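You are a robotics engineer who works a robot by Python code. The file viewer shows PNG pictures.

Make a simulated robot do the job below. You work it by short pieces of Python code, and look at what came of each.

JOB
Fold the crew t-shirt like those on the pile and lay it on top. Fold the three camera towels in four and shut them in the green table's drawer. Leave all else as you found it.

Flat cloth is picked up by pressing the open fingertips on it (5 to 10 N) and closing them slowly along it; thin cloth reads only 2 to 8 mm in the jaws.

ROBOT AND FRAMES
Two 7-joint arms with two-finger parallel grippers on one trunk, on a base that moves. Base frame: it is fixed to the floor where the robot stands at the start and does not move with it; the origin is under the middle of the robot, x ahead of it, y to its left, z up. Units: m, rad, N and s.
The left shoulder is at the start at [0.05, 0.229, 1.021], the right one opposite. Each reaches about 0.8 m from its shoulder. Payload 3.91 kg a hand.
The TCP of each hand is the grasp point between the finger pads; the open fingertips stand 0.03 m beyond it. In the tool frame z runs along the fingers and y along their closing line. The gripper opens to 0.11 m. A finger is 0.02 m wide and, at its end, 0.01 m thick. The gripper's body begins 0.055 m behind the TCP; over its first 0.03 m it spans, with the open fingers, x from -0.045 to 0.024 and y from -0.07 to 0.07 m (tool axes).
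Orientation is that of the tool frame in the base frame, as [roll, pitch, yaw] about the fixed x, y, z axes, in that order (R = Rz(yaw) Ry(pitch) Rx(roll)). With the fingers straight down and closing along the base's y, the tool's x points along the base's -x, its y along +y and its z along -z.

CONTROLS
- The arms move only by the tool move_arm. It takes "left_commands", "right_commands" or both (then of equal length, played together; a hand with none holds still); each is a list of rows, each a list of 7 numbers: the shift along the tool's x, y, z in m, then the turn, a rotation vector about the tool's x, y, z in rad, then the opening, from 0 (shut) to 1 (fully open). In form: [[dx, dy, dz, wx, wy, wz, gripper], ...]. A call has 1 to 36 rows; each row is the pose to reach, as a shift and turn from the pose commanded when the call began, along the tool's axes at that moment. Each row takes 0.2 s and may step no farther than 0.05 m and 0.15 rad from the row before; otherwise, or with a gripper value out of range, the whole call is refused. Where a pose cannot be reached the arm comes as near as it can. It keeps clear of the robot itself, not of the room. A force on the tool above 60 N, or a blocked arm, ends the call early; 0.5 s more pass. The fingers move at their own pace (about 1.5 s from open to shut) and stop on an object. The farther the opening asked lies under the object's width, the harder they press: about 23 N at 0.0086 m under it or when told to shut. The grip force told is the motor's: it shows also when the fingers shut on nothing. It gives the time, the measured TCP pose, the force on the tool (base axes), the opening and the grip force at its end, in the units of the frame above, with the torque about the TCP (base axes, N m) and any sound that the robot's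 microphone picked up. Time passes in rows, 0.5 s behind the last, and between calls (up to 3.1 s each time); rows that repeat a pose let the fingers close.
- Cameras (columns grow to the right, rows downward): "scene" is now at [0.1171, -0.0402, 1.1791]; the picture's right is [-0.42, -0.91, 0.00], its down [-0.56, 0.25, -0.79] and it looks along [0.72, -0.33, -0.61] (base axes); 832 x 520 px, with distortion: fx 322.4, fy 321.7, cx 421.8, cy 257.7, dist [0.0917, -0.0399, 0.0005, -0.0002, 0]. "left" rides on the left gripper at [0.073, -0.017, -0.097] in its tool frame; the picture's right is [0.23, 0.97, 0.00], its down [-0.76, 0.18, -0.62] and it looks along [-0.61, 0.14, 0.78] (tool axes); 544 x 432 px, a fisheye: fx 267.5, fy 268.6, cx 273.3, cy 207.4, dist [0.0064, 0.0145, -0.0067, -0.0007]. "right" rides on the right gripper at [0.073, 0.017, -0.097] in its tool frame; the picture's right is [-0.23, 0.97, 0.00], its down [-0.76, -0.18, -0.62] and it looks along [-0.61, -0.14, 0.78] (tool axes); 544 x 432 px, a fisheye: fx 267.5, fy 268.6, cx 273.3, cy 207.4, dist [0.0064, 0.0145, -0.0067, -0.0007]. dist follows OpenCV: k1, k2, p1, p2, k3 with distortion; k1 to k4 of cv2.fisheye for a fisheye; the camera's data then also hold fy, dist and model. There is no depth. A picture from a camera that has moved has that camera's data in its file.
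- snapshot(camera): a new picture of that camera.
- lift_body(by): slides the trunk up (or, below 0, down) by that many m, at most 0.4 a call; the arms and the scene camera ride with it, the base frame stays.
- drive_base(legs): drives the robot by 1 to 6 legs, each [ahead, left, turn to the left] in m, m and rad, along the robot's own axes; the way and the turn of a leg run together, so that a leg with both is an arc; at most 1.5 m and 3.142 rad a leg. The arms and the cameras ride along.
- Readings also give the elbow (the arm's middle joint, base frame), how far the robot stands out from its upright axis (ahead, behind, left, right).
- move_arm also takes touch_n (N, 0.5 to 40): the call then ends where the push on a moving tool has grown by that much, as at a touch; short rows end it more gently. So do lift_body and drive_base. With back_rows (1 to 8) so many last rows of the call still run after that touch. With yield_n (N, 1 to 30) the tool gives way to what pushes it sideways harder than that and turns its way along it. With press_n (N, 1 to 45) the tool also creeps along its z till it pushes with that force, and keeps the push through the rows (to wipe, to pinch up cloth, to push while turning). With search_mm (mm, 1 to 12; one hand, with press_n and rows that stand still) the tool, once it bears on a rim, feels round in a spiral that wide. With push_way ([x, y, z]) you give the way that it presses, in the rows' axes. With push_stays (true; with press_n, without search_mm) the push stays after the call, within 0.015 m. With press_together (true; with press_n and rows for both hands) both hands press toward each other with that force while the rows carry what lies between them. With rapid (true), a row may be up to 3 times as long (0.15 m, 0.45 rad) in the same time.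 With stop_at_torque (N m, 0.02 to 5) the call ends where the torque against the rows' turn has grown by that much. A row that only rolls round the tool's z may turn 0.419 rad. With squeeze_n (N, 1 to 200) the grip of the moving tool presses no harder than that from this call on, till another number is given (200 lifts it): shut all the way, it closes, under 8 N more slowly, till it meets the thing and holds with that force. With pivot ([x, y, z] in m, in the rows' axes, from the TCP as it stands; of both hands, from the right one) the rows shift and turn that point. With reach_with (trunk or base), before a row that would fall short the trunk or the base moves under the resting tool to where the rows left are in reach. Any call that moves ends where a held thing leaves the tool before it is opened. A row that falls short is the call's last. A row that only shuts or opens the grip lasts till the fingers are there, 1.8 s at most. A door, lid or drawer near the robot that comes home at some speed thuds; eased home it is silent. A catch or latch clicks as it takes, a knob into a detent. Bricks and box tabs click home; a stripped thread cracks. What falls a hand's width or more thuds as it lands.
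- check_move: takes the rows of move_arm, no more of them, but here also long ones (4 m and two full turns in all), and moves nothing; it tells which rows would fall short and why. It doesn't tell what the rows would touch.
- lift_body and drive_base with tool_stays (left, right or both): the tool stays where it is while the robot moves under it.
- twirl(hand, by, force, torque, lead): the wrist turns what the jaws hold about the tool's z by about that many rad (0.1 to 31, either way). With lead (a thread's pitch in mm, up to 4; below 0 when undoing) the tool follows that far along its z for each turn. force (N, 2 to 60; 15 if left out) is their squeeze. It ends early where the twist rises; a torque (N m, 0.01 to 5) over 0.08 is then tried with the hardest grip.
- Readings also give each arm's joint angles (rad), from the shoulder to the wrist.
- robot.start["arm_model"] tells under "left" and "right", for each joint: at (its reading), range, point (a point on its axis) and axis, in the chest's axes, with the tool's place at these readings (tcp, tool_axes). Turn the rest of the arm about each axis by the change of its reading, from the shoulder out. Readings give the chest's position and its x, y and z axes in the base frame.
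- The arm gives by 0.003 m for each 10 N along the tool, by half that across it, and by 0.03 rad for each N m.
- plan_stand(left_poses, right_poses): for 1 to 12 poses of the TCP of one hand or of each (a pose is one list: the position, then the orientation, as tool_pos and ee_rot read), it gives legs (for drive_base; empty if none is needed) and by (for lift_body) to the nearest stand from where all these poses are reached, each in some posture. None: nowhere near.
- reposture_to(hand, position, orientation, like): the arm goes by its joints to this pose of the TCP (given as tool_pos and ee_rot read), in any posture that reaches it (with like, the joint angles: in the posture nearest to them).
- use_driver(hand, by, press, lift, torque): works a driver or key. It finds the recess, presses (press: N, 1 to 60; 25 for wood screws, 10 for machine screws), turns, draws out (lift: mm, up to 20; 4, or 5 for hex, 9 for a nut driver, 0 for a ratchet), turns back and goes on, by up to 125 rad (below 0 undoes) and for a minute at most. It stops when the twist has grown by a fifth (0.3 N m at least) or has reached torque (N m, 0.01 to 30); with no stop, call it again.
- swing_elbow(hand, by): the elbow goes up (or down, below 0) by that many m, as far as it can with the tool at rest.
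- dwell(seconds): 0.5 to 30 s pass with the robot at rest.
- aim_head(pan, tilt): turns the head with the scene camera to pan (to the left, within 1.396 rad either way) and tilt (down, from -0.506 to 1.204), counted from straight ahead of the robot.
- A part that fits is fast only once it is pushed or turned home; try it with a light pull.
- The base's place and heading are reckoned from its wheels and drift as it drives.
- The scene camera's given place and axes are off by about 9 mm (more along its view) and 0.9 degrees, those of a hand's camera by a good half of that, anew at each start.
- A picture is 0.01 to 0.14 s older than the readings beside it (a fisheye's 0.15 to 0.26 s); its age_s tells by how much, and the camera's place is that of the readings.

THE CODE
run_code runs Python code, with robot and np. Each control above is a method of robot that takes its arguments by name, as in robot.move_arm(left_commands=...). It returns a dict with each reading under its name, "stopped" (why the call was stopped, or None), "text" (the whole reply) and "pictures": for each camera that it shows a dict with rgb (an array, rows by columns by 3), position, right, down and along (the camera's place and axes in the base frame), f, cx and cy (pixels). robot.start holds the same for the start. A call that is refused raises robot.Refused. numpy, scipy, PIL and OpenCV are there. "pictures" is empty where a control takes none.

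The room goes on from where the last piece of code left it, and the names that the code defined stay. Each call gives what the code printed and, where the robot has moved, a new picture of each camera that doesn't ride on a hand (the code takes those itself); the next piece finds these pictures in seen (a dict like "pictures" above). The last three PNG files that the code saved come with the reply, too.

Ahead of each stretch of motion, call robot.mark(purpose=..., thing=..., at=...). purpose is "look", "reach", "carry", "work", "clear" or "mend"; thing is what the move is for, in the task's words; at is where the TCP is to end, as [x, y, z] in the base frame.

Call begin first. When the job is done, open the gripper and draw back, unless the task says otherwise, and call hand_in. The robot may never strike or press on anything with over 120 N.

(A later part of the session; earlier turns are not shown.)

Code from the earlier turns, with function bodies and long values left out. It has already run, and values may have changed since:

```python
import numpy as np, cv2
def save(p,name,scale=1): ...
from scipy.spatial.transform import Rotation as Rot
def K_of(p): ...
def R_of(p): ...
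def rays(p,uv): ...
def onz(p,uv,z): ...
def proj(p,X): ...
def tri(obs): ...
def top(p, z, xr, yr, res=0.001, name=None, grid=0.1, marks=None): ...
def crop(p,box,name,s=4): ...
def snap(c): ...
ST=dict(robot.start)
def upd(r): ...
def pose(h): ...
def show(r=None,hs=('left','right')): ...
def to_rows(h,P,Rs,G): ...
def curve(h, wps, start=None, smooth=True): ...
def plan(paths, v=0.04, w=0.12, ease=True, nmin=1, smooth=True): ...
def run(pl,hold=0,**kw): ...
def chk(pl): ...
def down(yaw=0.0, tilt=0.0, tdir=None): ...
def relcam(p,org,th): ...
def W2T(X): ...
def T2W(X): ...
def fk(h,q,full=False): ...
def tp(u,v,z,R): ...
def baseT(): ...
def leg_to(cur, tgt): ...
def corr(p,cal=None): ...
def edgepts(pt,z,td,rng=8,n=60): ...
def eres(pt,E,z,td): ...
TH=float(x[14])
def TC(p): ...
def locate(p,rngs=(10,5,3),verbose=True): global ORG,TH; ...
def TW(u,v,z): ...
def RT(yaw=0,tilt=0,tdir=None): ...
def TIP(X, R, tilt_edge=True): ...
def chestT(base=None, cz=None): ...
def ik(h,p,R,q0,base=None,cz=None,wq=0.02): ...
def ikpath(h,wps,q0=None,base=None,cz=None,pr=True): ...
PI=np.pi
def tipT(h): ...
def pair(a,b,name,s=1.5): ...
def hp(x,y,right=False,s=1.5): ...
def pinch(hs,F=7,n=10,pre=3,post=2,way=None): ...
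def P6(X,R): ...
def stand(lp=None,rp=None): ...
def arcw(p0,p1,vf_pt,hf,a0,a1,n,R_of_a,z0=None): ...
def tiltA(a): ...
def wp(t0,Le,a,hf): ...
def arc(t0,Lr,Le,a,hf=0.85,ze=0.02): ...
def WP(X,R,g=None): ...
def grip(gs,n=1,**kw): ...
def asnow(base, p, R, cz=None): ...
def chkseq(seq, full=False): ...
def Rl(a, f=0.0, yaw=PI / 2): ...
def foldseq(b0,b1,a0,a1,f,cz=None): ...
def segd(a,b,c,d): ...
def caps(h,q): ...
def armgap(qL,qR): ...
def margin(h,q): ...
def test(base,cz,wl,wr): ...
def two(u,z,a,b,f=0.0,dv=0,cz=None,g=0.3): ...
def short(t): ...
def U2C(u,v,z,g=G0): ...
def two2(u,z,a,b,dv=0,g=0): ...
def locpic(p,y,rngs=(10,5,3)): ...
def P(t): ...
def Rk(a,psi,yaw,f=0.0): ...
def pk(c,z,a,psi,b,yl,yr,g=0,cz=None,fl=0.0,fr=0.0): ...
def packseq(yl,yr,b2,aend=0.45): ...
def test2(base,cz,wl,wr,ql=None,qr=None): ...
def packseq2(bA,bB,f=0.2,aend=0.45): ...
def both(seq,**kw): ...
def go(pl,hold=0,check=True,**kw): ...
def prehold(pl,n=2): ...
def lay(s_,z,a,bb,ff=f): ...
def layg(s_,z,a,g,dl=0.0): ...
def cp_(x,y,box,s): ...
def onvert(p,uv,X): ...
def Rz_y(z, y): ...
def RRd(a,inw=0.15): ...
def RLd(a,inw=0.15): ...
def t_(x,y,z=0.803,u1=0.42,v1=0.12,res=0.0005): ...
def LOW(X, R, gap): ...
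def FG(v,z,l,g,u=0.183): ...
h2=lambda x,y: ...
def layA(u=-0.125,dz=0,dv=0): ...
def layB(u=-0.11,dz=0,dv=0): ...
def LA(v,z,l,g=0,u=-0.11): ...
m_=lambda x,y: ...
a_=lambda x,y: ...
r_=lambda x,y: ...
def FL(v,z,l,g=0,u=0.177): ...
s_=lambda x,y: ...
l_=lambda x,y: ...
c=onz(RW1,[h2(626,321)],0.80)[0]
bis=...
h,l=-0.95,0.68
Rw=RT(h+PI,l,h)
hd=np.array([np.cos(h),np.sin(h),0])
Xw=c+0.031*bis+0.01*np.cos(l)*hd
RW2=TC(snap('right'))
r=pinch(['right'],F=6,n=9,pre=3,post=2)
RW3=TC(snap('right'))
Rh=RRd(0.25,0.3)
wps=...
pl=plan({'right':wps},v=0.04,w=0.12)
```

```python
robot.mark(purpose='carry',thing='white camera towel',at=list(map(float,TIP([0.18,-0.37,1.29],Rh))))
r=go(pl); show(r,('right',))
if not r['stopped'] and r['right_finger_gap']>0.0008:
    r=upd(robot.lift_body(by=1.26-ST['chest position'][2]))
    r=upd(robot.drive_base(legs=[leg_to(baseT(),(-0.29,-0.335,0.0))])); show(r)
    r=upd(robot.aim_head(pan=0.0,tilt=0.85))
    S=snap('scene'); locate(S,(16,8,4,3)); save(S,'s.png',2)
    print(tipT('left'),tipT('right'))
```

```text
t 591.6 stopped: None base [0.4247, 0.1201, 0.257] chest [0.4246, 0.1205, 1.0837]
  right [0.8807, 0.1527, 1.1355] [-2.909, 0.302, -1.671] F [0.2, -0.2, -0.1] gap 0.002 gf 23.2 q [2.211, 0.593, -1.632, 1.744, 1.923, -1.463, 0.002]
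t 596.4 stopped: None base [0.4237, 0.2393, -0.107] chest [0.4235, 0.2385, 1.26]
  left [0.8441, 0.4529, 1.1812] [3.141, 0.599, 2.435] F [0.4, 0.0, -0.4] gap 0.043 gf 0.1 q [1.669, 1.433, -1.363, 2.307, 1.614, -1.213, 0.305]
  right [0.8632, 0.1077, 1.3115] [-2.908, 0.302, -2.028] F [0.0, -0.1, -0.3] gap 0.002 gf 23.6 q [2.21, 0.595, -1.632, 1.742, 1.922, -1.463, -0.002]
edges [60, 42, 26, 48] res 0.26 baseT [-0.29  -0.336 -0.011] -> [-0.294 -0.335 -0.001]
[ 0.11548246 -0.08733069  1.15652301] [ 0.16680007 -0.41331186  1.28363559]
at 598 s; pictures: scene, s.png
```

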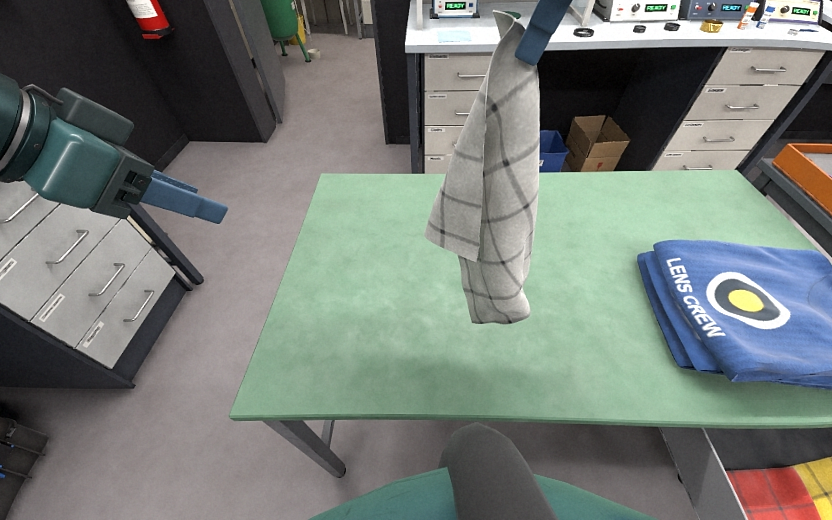

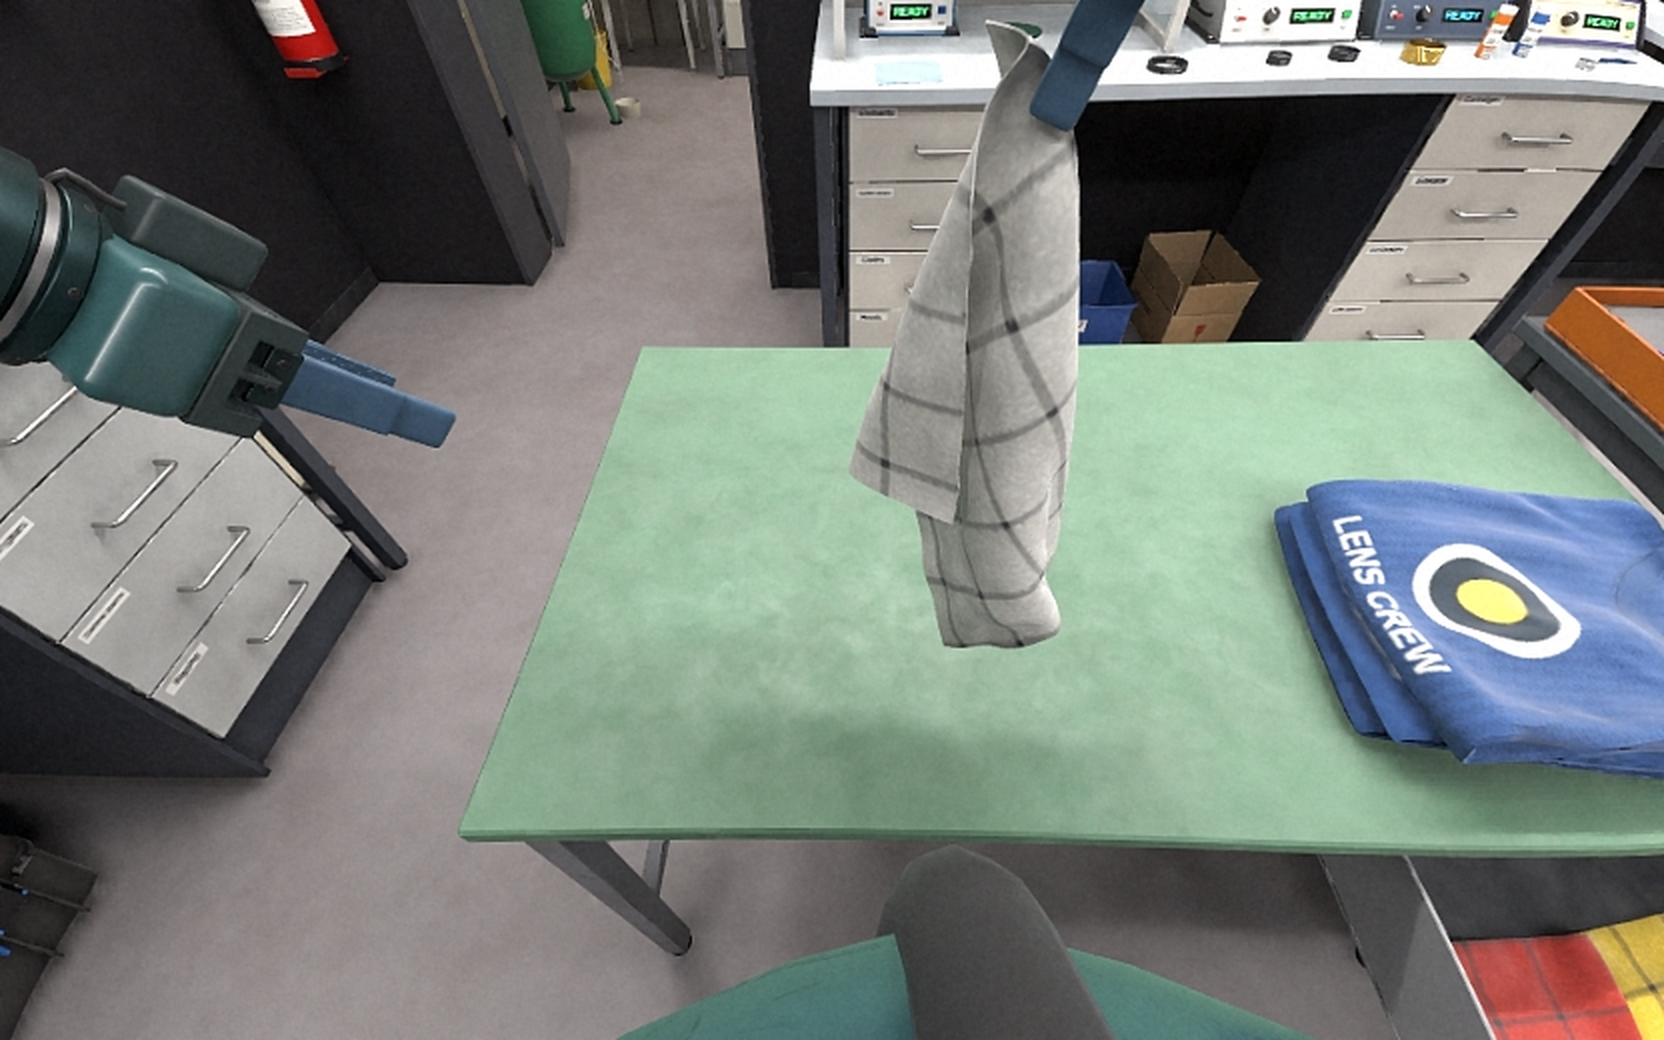

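```python
S=TC(snap('scene')); L=TC(snap('left')); R_=TC(snap('right'))
crop(S,(400,0,580,335),'a.png',4); save(L,'b.png',2); save(R_,'c.png',2)
```

```text
at 600 s; pictures: a.png, b.png, c.png
```

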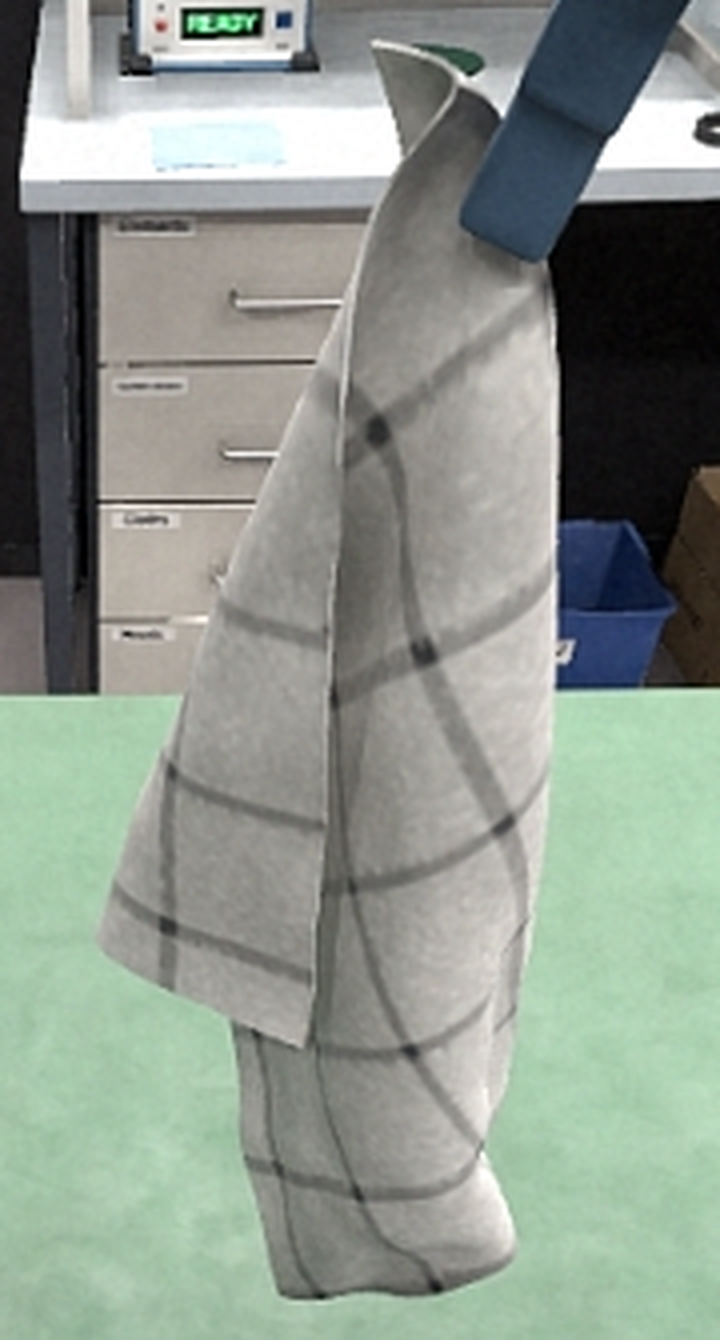

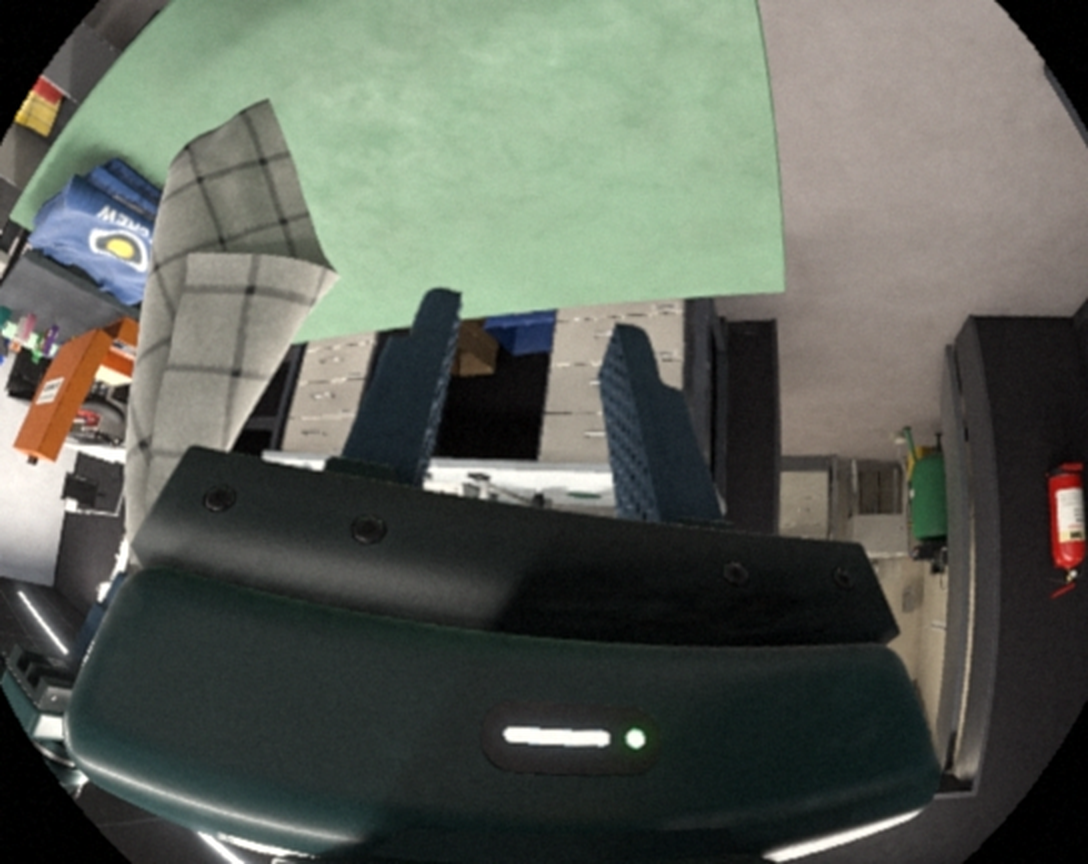

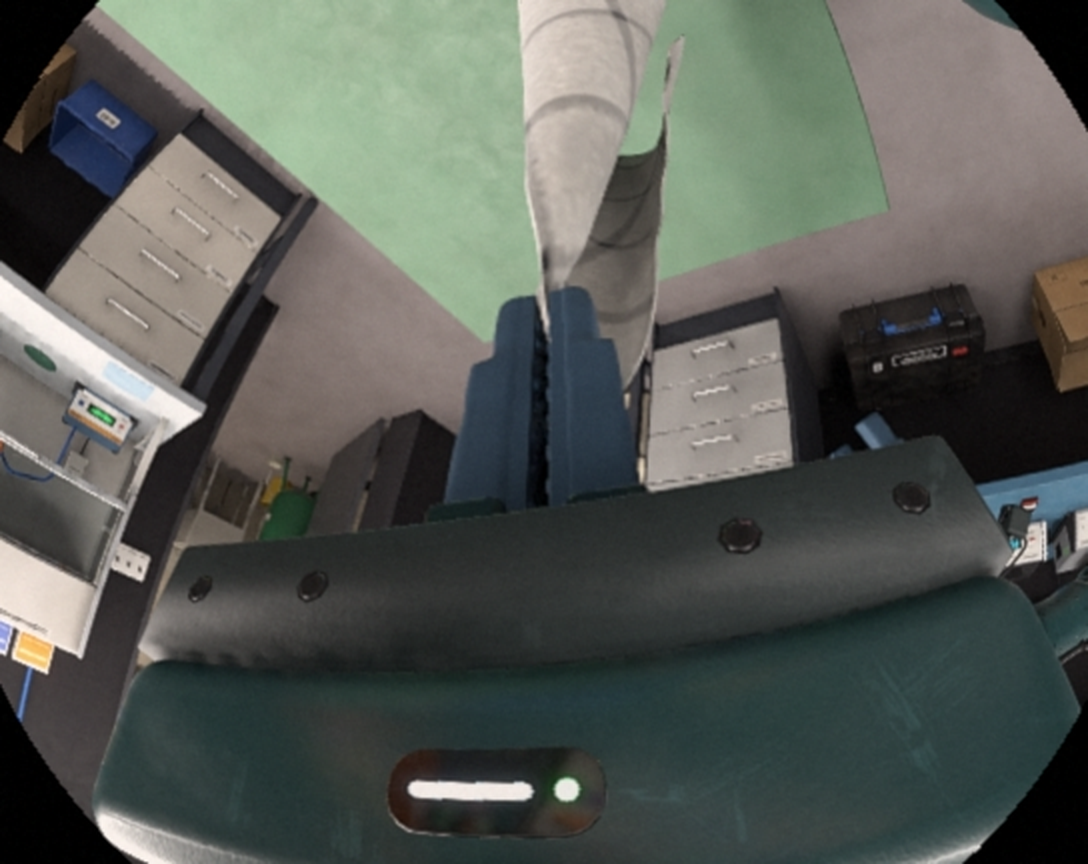

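```python
S=TC(snap('scene')); L=TC(snap('left'))
bs=(440,225,545,335); bl=(60,35,185,175)
crop(S,bs,'a.png',9); crop(L,bl,'b.png',8)
```

```text
at 600 s; pictures: a.png, b.png
```

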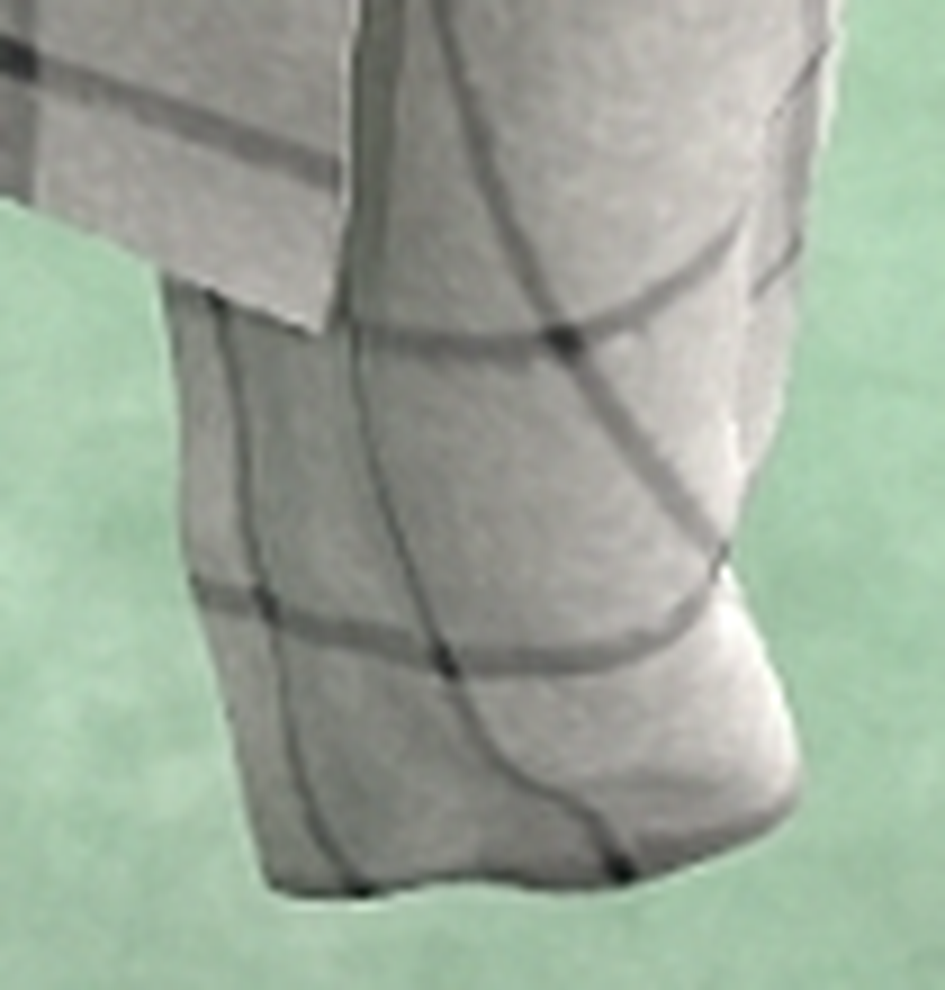

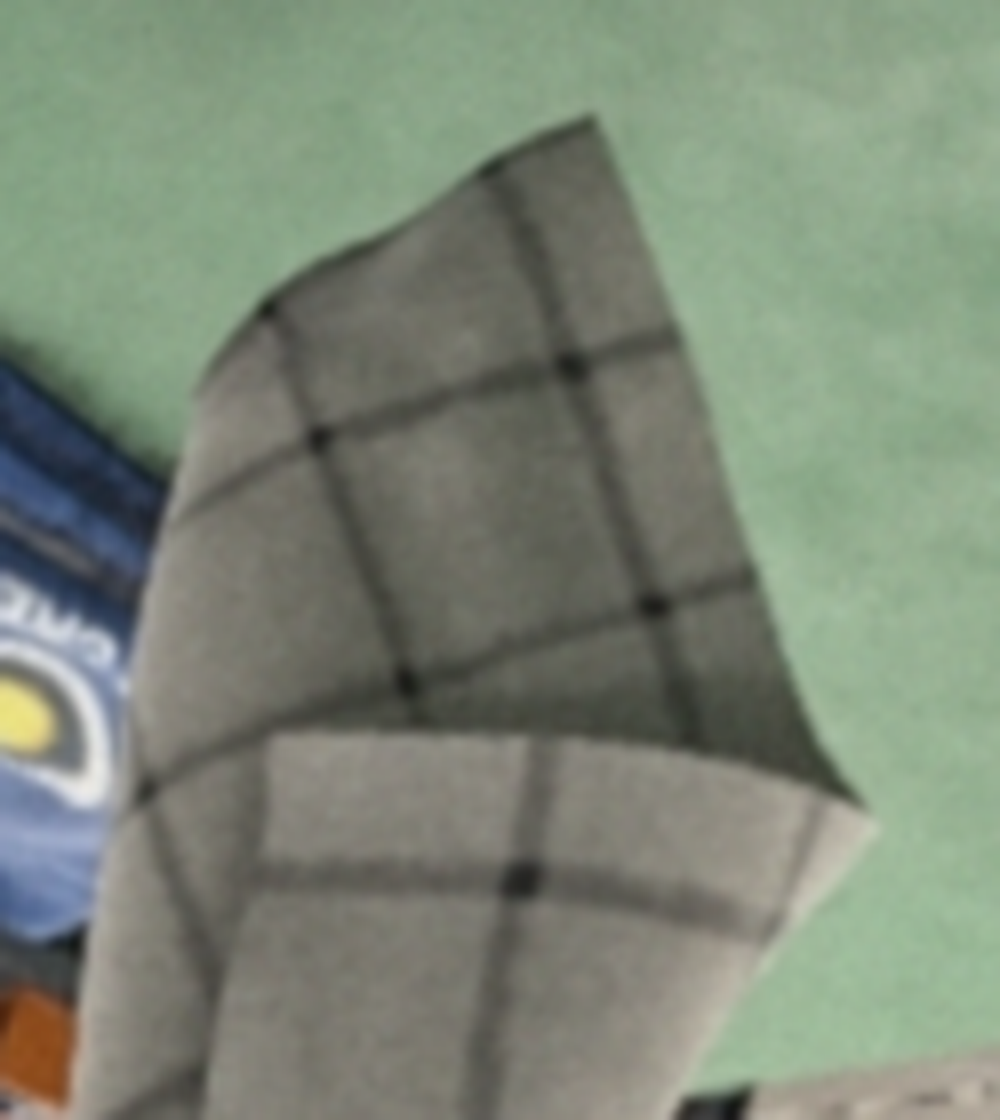

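```python
pts_={'C':((272,888),(593,115)),'G1':((360,893),(492,170)),'G2':((622,872),(268,310)),'H0':((195,592),(678,335)),'H1':((265,605),(570,365)),'H2':((447,665),(318,438)),'B':((320,332),(270,737)),'Bg':((15,58),(523,880))}
Q={}
for k,(a,b) in pts_.items():
    X,e=tri([(S,cp_(*a,bs,9)),(L,cp_(*b,bl,8))]); Q[k]=X; print(k,X.round(3),np.round(e,4))
for a,b in [('C','G1'),('C','G2'),('C','H0'),('H0','H1'),('H1','H2'),('G1','H1'),('B','Bg')]:
    d=Q[b]-Q[a]; print(a,b,np.linalg.norm(d).round(3),'heading',np.arctan2(d[1],d[0]).round(2),'elev',np.arcsin(d[2]/np.linalg.norm(d)).round(2))
print(tipT('right'))
```

```text
C [ 0.129 -0.406  0.874] [0.0004 0.0004]
G1 [ 0.119 -0.42   0.893] [0.0014 0.0014]
G2 [ 0.101 -0.459  0.932] [0.001 0.001]
H0 [ 0.169 -0.39   0.918] [0.0001 0.0001]
H1 [ 0.153 -0.401  0.935] [0.0002 0.0002]
H2 [ 0.117 -0.425  0.972] [0.0008 0.0008]
B [ 0.127 -0.396  1.047] [0.0005 0.0005]
Bg [ 0.167 -0.349  1.066] [0.0003 0.0003]
C G1 0.026 heading -2.2 elev 0.83
C G2 0.084 heading -2.06 elev 0.77
C H0 0.062 heading 0.38 elev 0.8
H0 H1 0.026 heading -2.53 elev 0.75
H1 H2 0.057 heading -2.55 elev 0.7
G1 H1 0.058 heading 0.51 elev 0.82
B Bg 0.064 heading 0.87 elev 0.3
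[ 0.16680007 -0.41331186  1.28363559]
at 600 s; pictures: none, as the robot has not moved
```

```python
def RV(cam_heading,tilt=0,tdir=0): return RT(cam_heading+PI,tilt,tdir)
RLh=RT(-1.0,1.35,-1.0)
wr=[WP([0.168,-0.40,1.288],RV(-1.57+0.9,0.25,0.8),0),WP([0.17,-0.375,1.292],RV(-1.57+1.8,0.2,0.6),0),WP([0.17,-0.35,1.295],RV(-1.57+2.65,0.15,0.3),0)]
wl=[WP([0.10,-0.10,1.12],RT(-0.7,0.85,-0.7),0.4),WP([0.085,-0.125,1.06],RT(-0.85,1.1,-0.85),0.4),WP([0.075,-0.15,1.01],RLh,0.4)]
pl=plan({'left':wl,'right':wr},v=0.04,w=0.125)
print(len(pl['left'][0]),chk(pl))
```

```text
26 every row is in reach
at 600 s; pictures: scene
```

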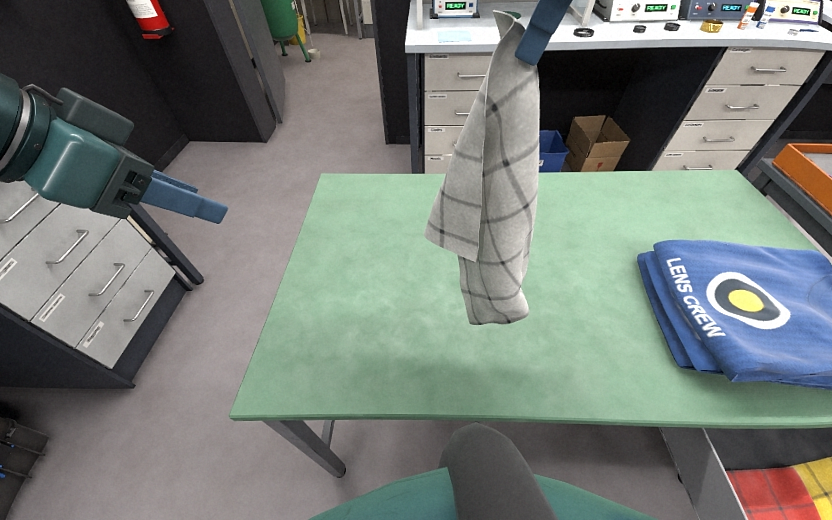

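```python
wr=[WP([0.168,-0.40,1.286],RV(-1.57+0.9,0.25,1.2),0),WP([0.168,-0.38,1.288],RV(-1.57+1.8,0.12,1.6),0),WP([0.165,-0.36,1.29],RV(-1.57+2.65,0.0,0.3),0)]
pl=plan({'left':wl,'right':wr},v=0.04,w=0.125)
robot.mark(purpose='reach',thing='white camera towel',at=list(map(float,TIP([0.13,-0.30,0.97],RLh))))
r=go(pl); show(r)
upd(robot.dwell(seconds=1.0))
S=TC(snap('scene')); L=TC(snap('left')); R_=TC(snap('right'))
crop(S,(340,0,560,335),'a.png',4); save(L,'b.png',2); save(R_,'c.png',2)
```

```text
t 607.0 stopped: None base [0.4237, 0.2396, -0.109] chest [0.4235, 0.2385, 1.2599]
  left [0.7973, 0.4098, 1.0164] [3.134, 1.346, 2.024] F [0.1, 0.0, 0.1] gap 0.043 gf 0.1 q [-0.443, 0.607, 0.211, 2.18, 1.78, -0.904, -1.159]
  right [0.8767, 0.1646, 1.3201] [-3.138, -0.007, 0.936] F [0.5, -0.1, -0.2] gap 0.002 gf 22.9 q [1.948, 0.19, -1.29, 1.244, 1.84, -2.002, -3.011]
at 608 s; pictures: scene, a.png, b.png, c.png
```

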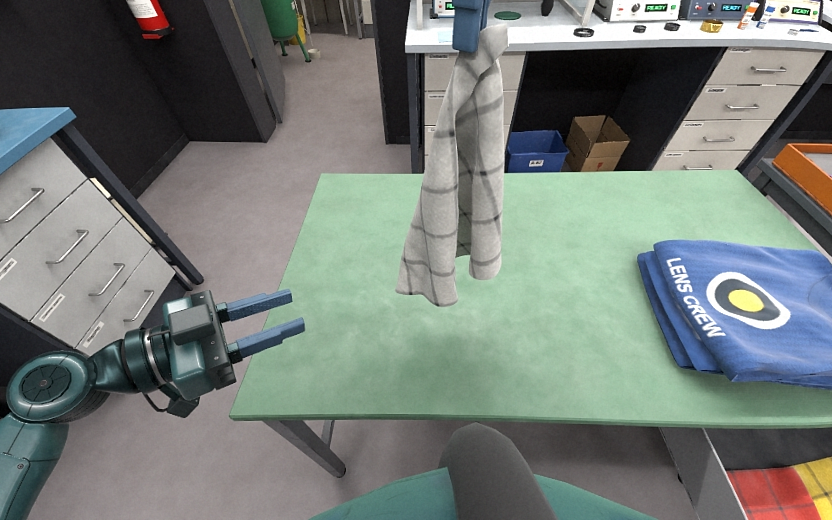

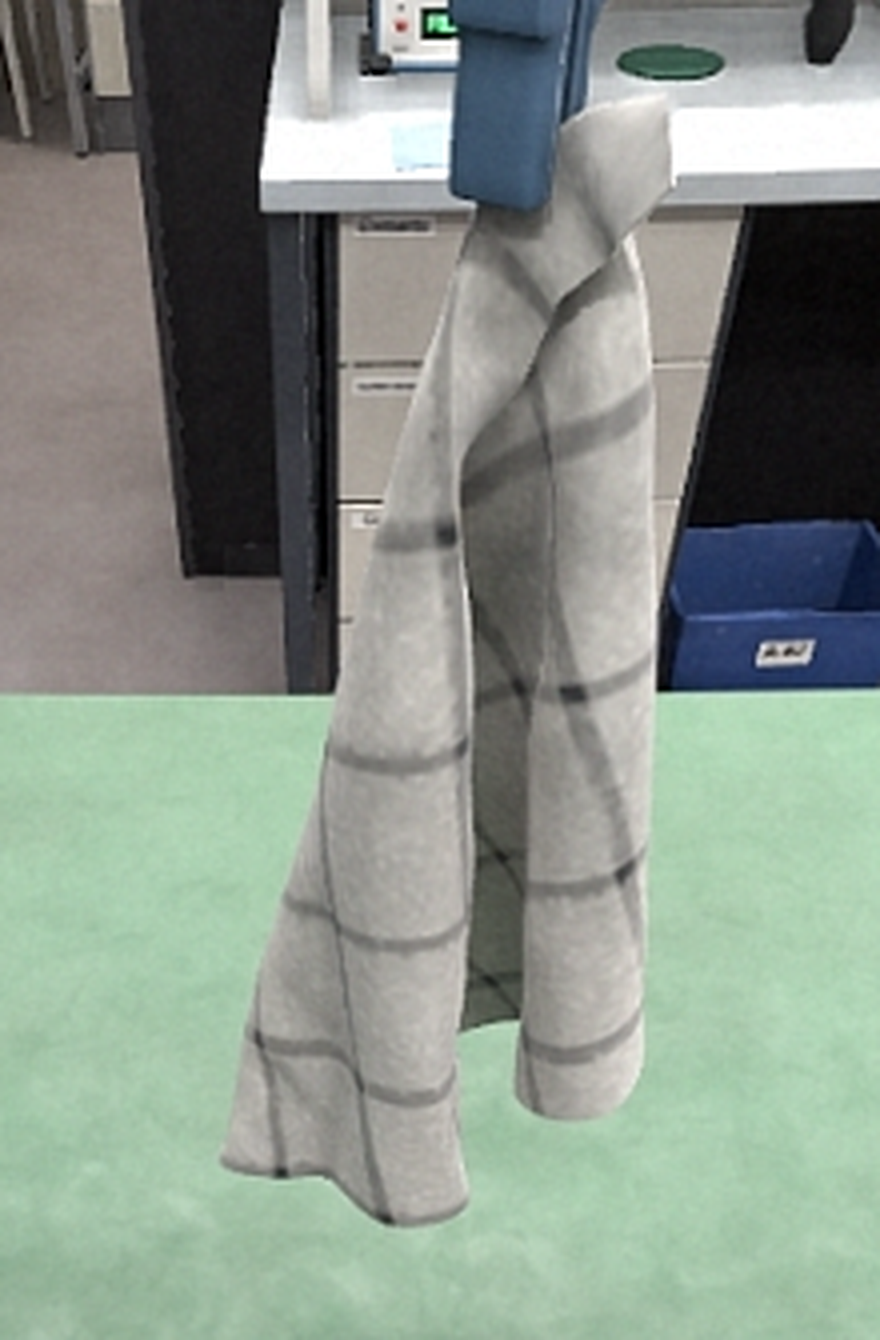

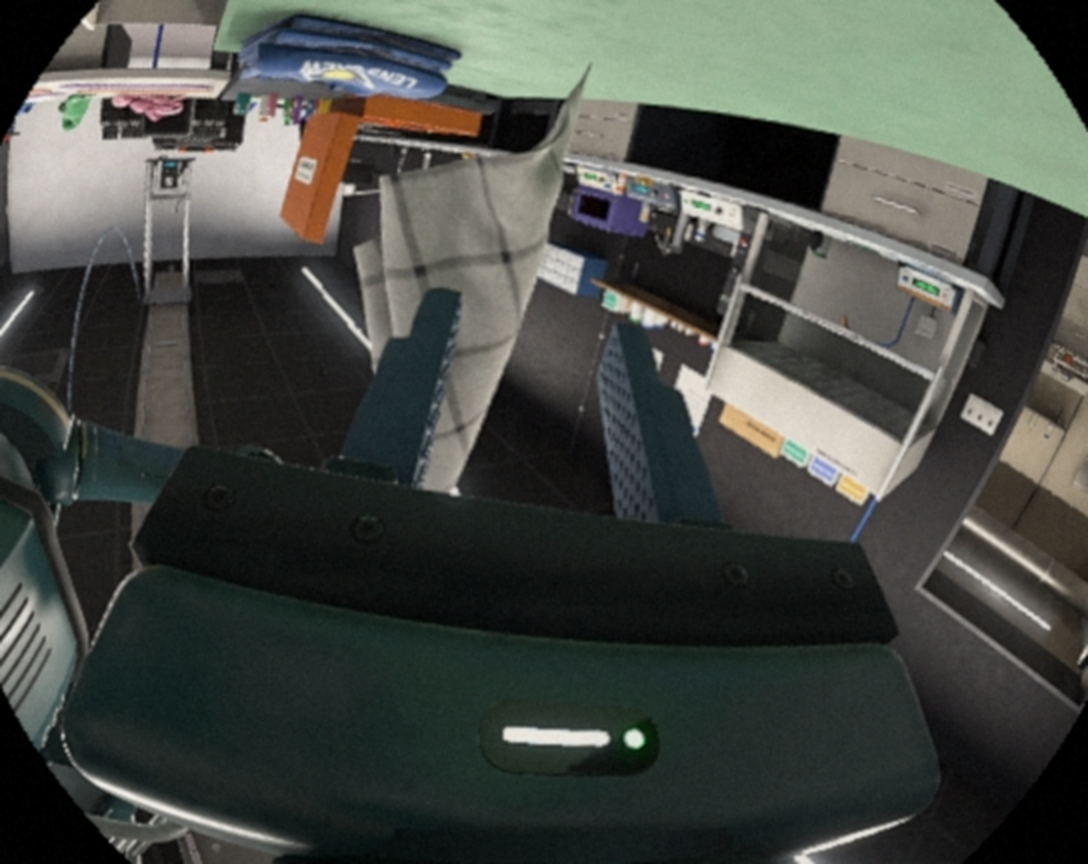

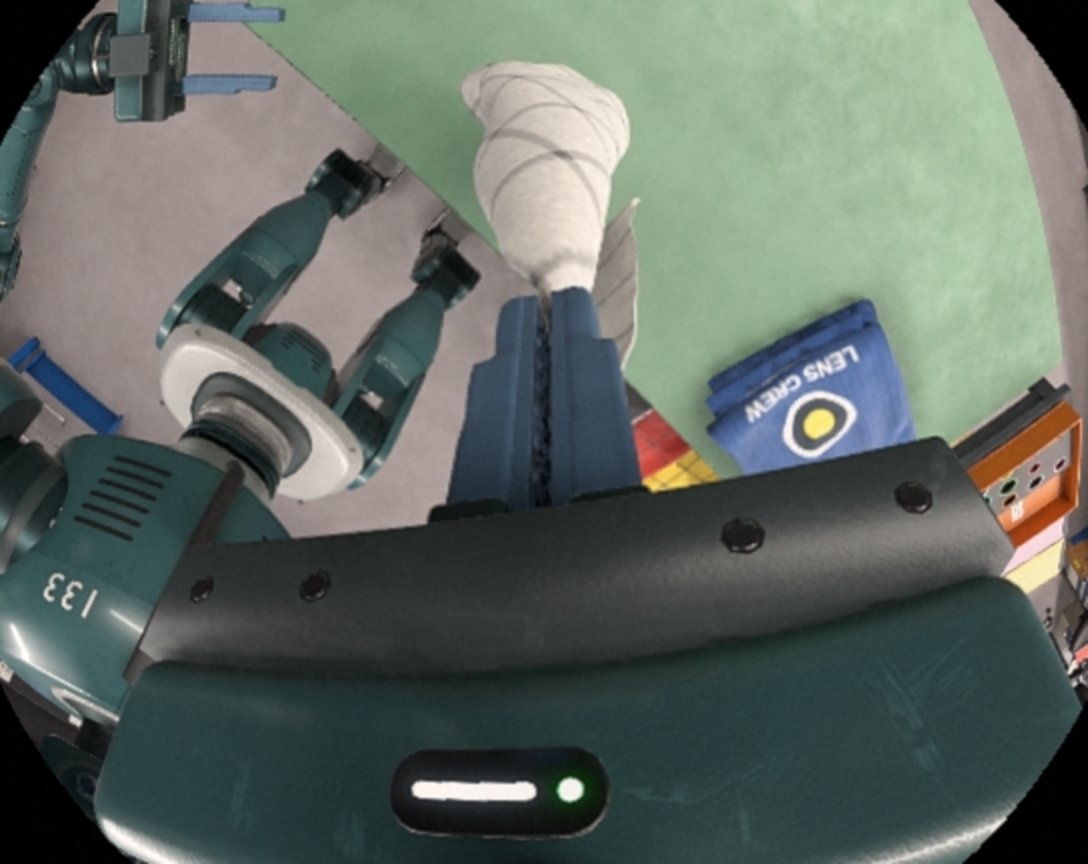

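```python
S=TC(snap('scene')); L=TC(snap('left')); R_=TC(snap('right'))
bs=(380,200,520,320); bl=(165,20,315,170); br=(215,15,335,190)
crop(S,bs,'a.png',8); crop(L,bl,'b.png',7); crop(R_,br,'c.png',6)
for z in (0.87,0.88,0.89,0.9):
    X=onz(L,[h2(590,65)],z)[0]; print(X.round(3),proj(S,X).round(0),proj(R_,X).round(0))
print(np.array(L['position']).round(3))
```

```text
[ 0.254 -0.398  0.87 ] [[460. 270.]] [[321.  48.]]
[ 0.227 -0.361  0.88 ] [[443. 277.]] [[298.  43.]]
[ 0.199 -0.325  0.89 ] [[424. 286.]] [[274.  39.]]
[ 0.171 -0.288  0.9  ] [[404. 295.]] [[249.  36.]]
[-0.015 -0.041  0.967]
at 609 s; pictures: a.png, b.png, c.png
```

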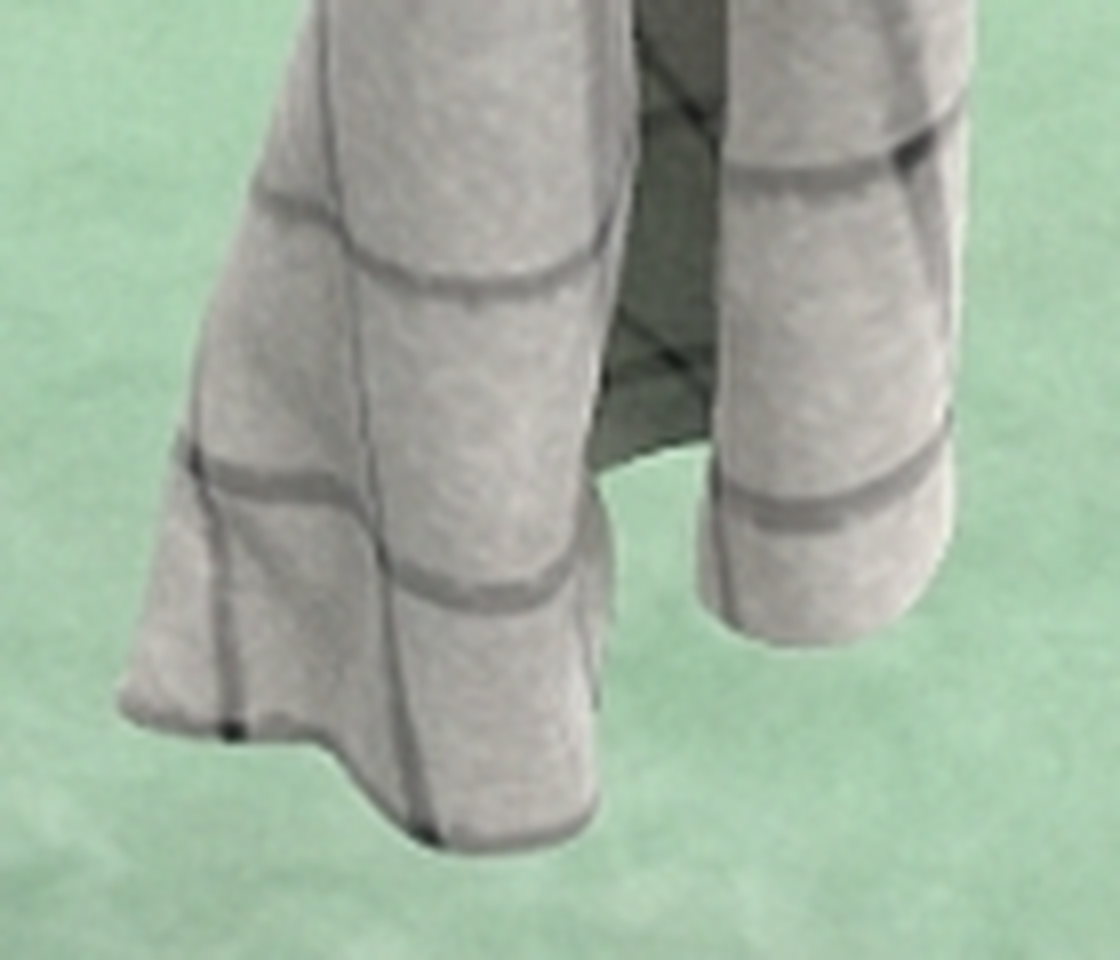

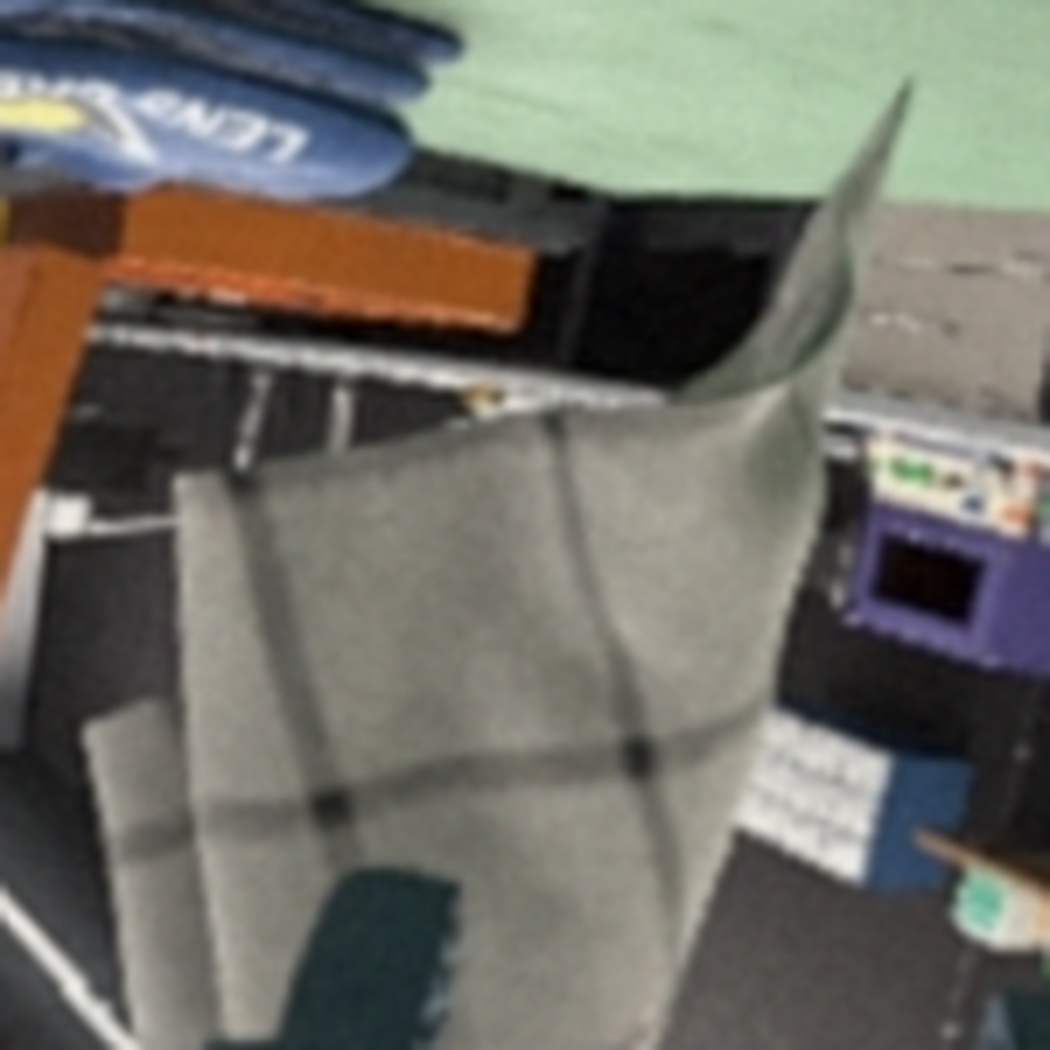

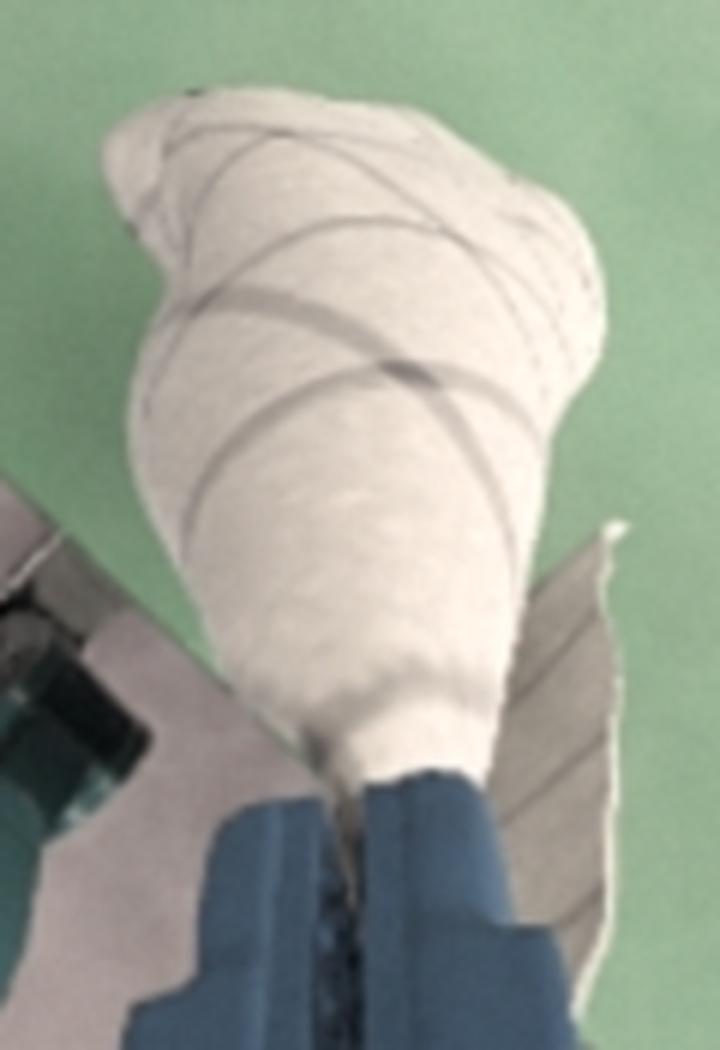

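```python
for a,b in [((232,733),(555,422)),((425,835),(243,485)),((195,460),(635,758)),((380,560),(328,808))]:
    X,e=tri([(S,cp_(*a,bs,8)),(L,cp_(*b,bl,7))]); print(X.round(3),np.round(e,4))
Bx=onz(R_,[cp_(625,525,br,6)],1.05)[0]; print('B',Bx.round(3))
for zt,tl in [(1.37,0.2),(1.37,0.35),(1.39,0.35),(1.39,0.5)]:
    wr=[WP([0.13,-0.37,(zt+1.29)/2],RV(1.08-0.7,tl/2,0.5),0),WP([0.11,-0.38,zt],RV(1.08-1.45,tl,0.5),0)]
    print(zt,tl,short(chk(plan({'right':wr}))))
for hh in (-0.9,-1.2):
  for ll in (1.9,2.1,2.3):
    R=RT(hh,ll,hh); X=np.array([0.10,-0.34,0.985]); z=Rot.from_euler('z',-TH).apply(R.apply([0,0,1]))
    wl=[WP(X-0.12*z*[1,1,0]+[0,0,-0.01],R,0.4),WP(X,R,0.4)]
    q,e,pts=ik('left',TIP(X,R),R,ST['left_joint angles']); cp,cR=chestT()
    print(hh,ll,short(chk(plan({'left':wl}))),q.round(2),'elbow',W2T(cp+cR.apply(pts[3][0])).round(2),'wrist',W2T(cp+cR.apply(pts[5][0])).round(2))
```

```text
[ 0.131 -0.301  0.967] [0.0012 0.0012]
[ 0.096 -0.338  0.985] [0.0005 0.0005]
[ 0.156 -0.295  1.019] [0.0024 0.0024]
[ 0.118 -0.33   1.038] [0.0011 0.0011]
B [ 0.19  -0.425  1.05 ]
1.37 0.2 every row is in reach
1.37 0.35 every row is in reach
1.39 0.35 every row is in reach
1.39 0.5 every row is in reach
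-0.9 1.9 every row is in reach [-0.33 -0.08 -0.15  1.79  1.98 -0.86 -2.  ] elbow [-0.32 -0.13  0.96] wrist [-0.03 -0.18  0.91]
-0.9 2.1 every row is in reach [-0.27 -0.18 -0.08  1.59  2.15 -1.09 -2.21] elbow [-0.3  -0.16  0.96] wrist [-0.02 -0.19  0.87]
-0.9 2.3 left : row 12 (row 12: the arm would meet the robot's body [-0.17 -0.24 -0.04  1.38  2.29 -1.31 -2.36] elbow [-0.28 -0.18  0.96] wrist [-0.   -0.21  0.84]
-1.2 1.9 every row is in reach [-0.14  0.07 -0.19  1.67  2.03 -1.06 -1.83] elbow [-0.27 -0.09  0.95] wrist [ 0.02 -0.15  0.91]
-1.2 2.1 every row is in reach [-0.11 -0.03 -0.14  1.48  2.18 -1.24 -2.02] elbow [-0.26 -0.12  0.95] wrist [ 0.03 -0.16  0.87]
-1.2 2.3 every row is in reach [-0.04 -0.11 -0.11  1.27  2.3  -1.43 -2.16] elbow [-0.23 -0.14  0.95] wrist [ 0.04 -0.19  0.84]
at 609 s; pictures: scene
```

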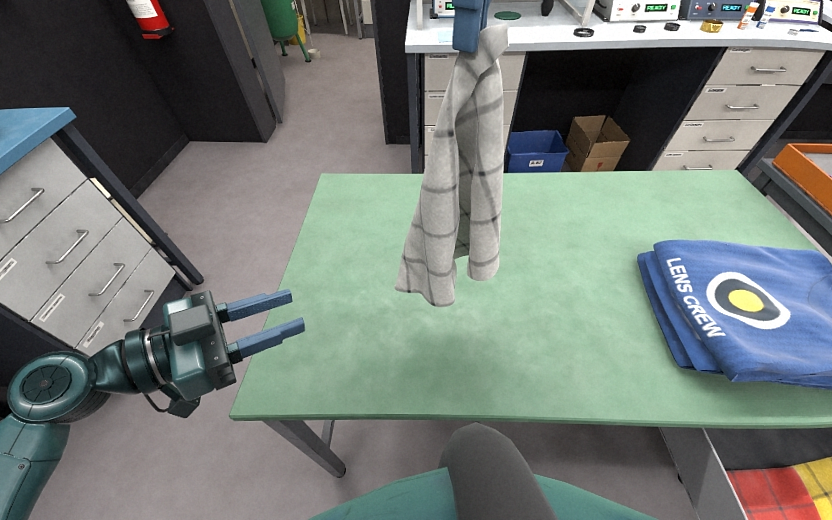

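```python
wr=[WP([0.16,-0.36,1.32],RV(1.08-0.95,0.08,0.4),0),WP([0.15,-0.36,1.355],RV(1.08-1.9,0.15,0.2),0),WP([0.145,-0.36,1.38],RV(1.08-2.8,0.2,0.1),0)]
RL2=RT(-1.1,1.9,-1.1)
wl=[WP([0.065,-0.16,1.005],RT(-1.03,1.55,-1.03),0.4),WP([0.055,-0.175,1.0],RT(-1.07,1.73,-1.07),0.4),WP([0.045,-0.19,0.99],RL2,0.4)]
pl=plan({'left':wl,'right':wr},v=0.04,w=0.13)
robot.mark(purpose='reach',thing='white camera towel',at=list(map(float,TIP([0.10,-0.35,0.985],RL2))))
r=go(pl); show(r)
upd(robot.dwell(seconds=1.0))
S=TC(snap('scene')); L=TC(snap('left')); R_=TC(snap('right'))
crop(S,(340,0,560,335),'a.png',4); save(L,'b.png',2); save(R_,'c.png',2)
```

```text
t 614.1 stopped: None base [0.4237, 0.2396, -0.109] chest [0.4238, 0.2384, 1.2602]
  left [0.7662, 0.374, 0.9804] [-0.005, 1.239, -1.216] F [0.4, 0.2, -0.1] gap 0.043 gf 0.1 q [-0.391, 0.208, 0.157, 1.817, 2.213, -1.271, -1.806]
  right [0.8518, 0.1671, 1.409] [-2.946, 0.054, -1.822] F [0.2, -0.3, -0.1] gap 0.002 gf 22.9 q [2.463, 0.208, -1.768, 1.239, 2.236, -1.735, -0.387]
at 615 s; pictures: scene, a.png, b.png, c.png
```

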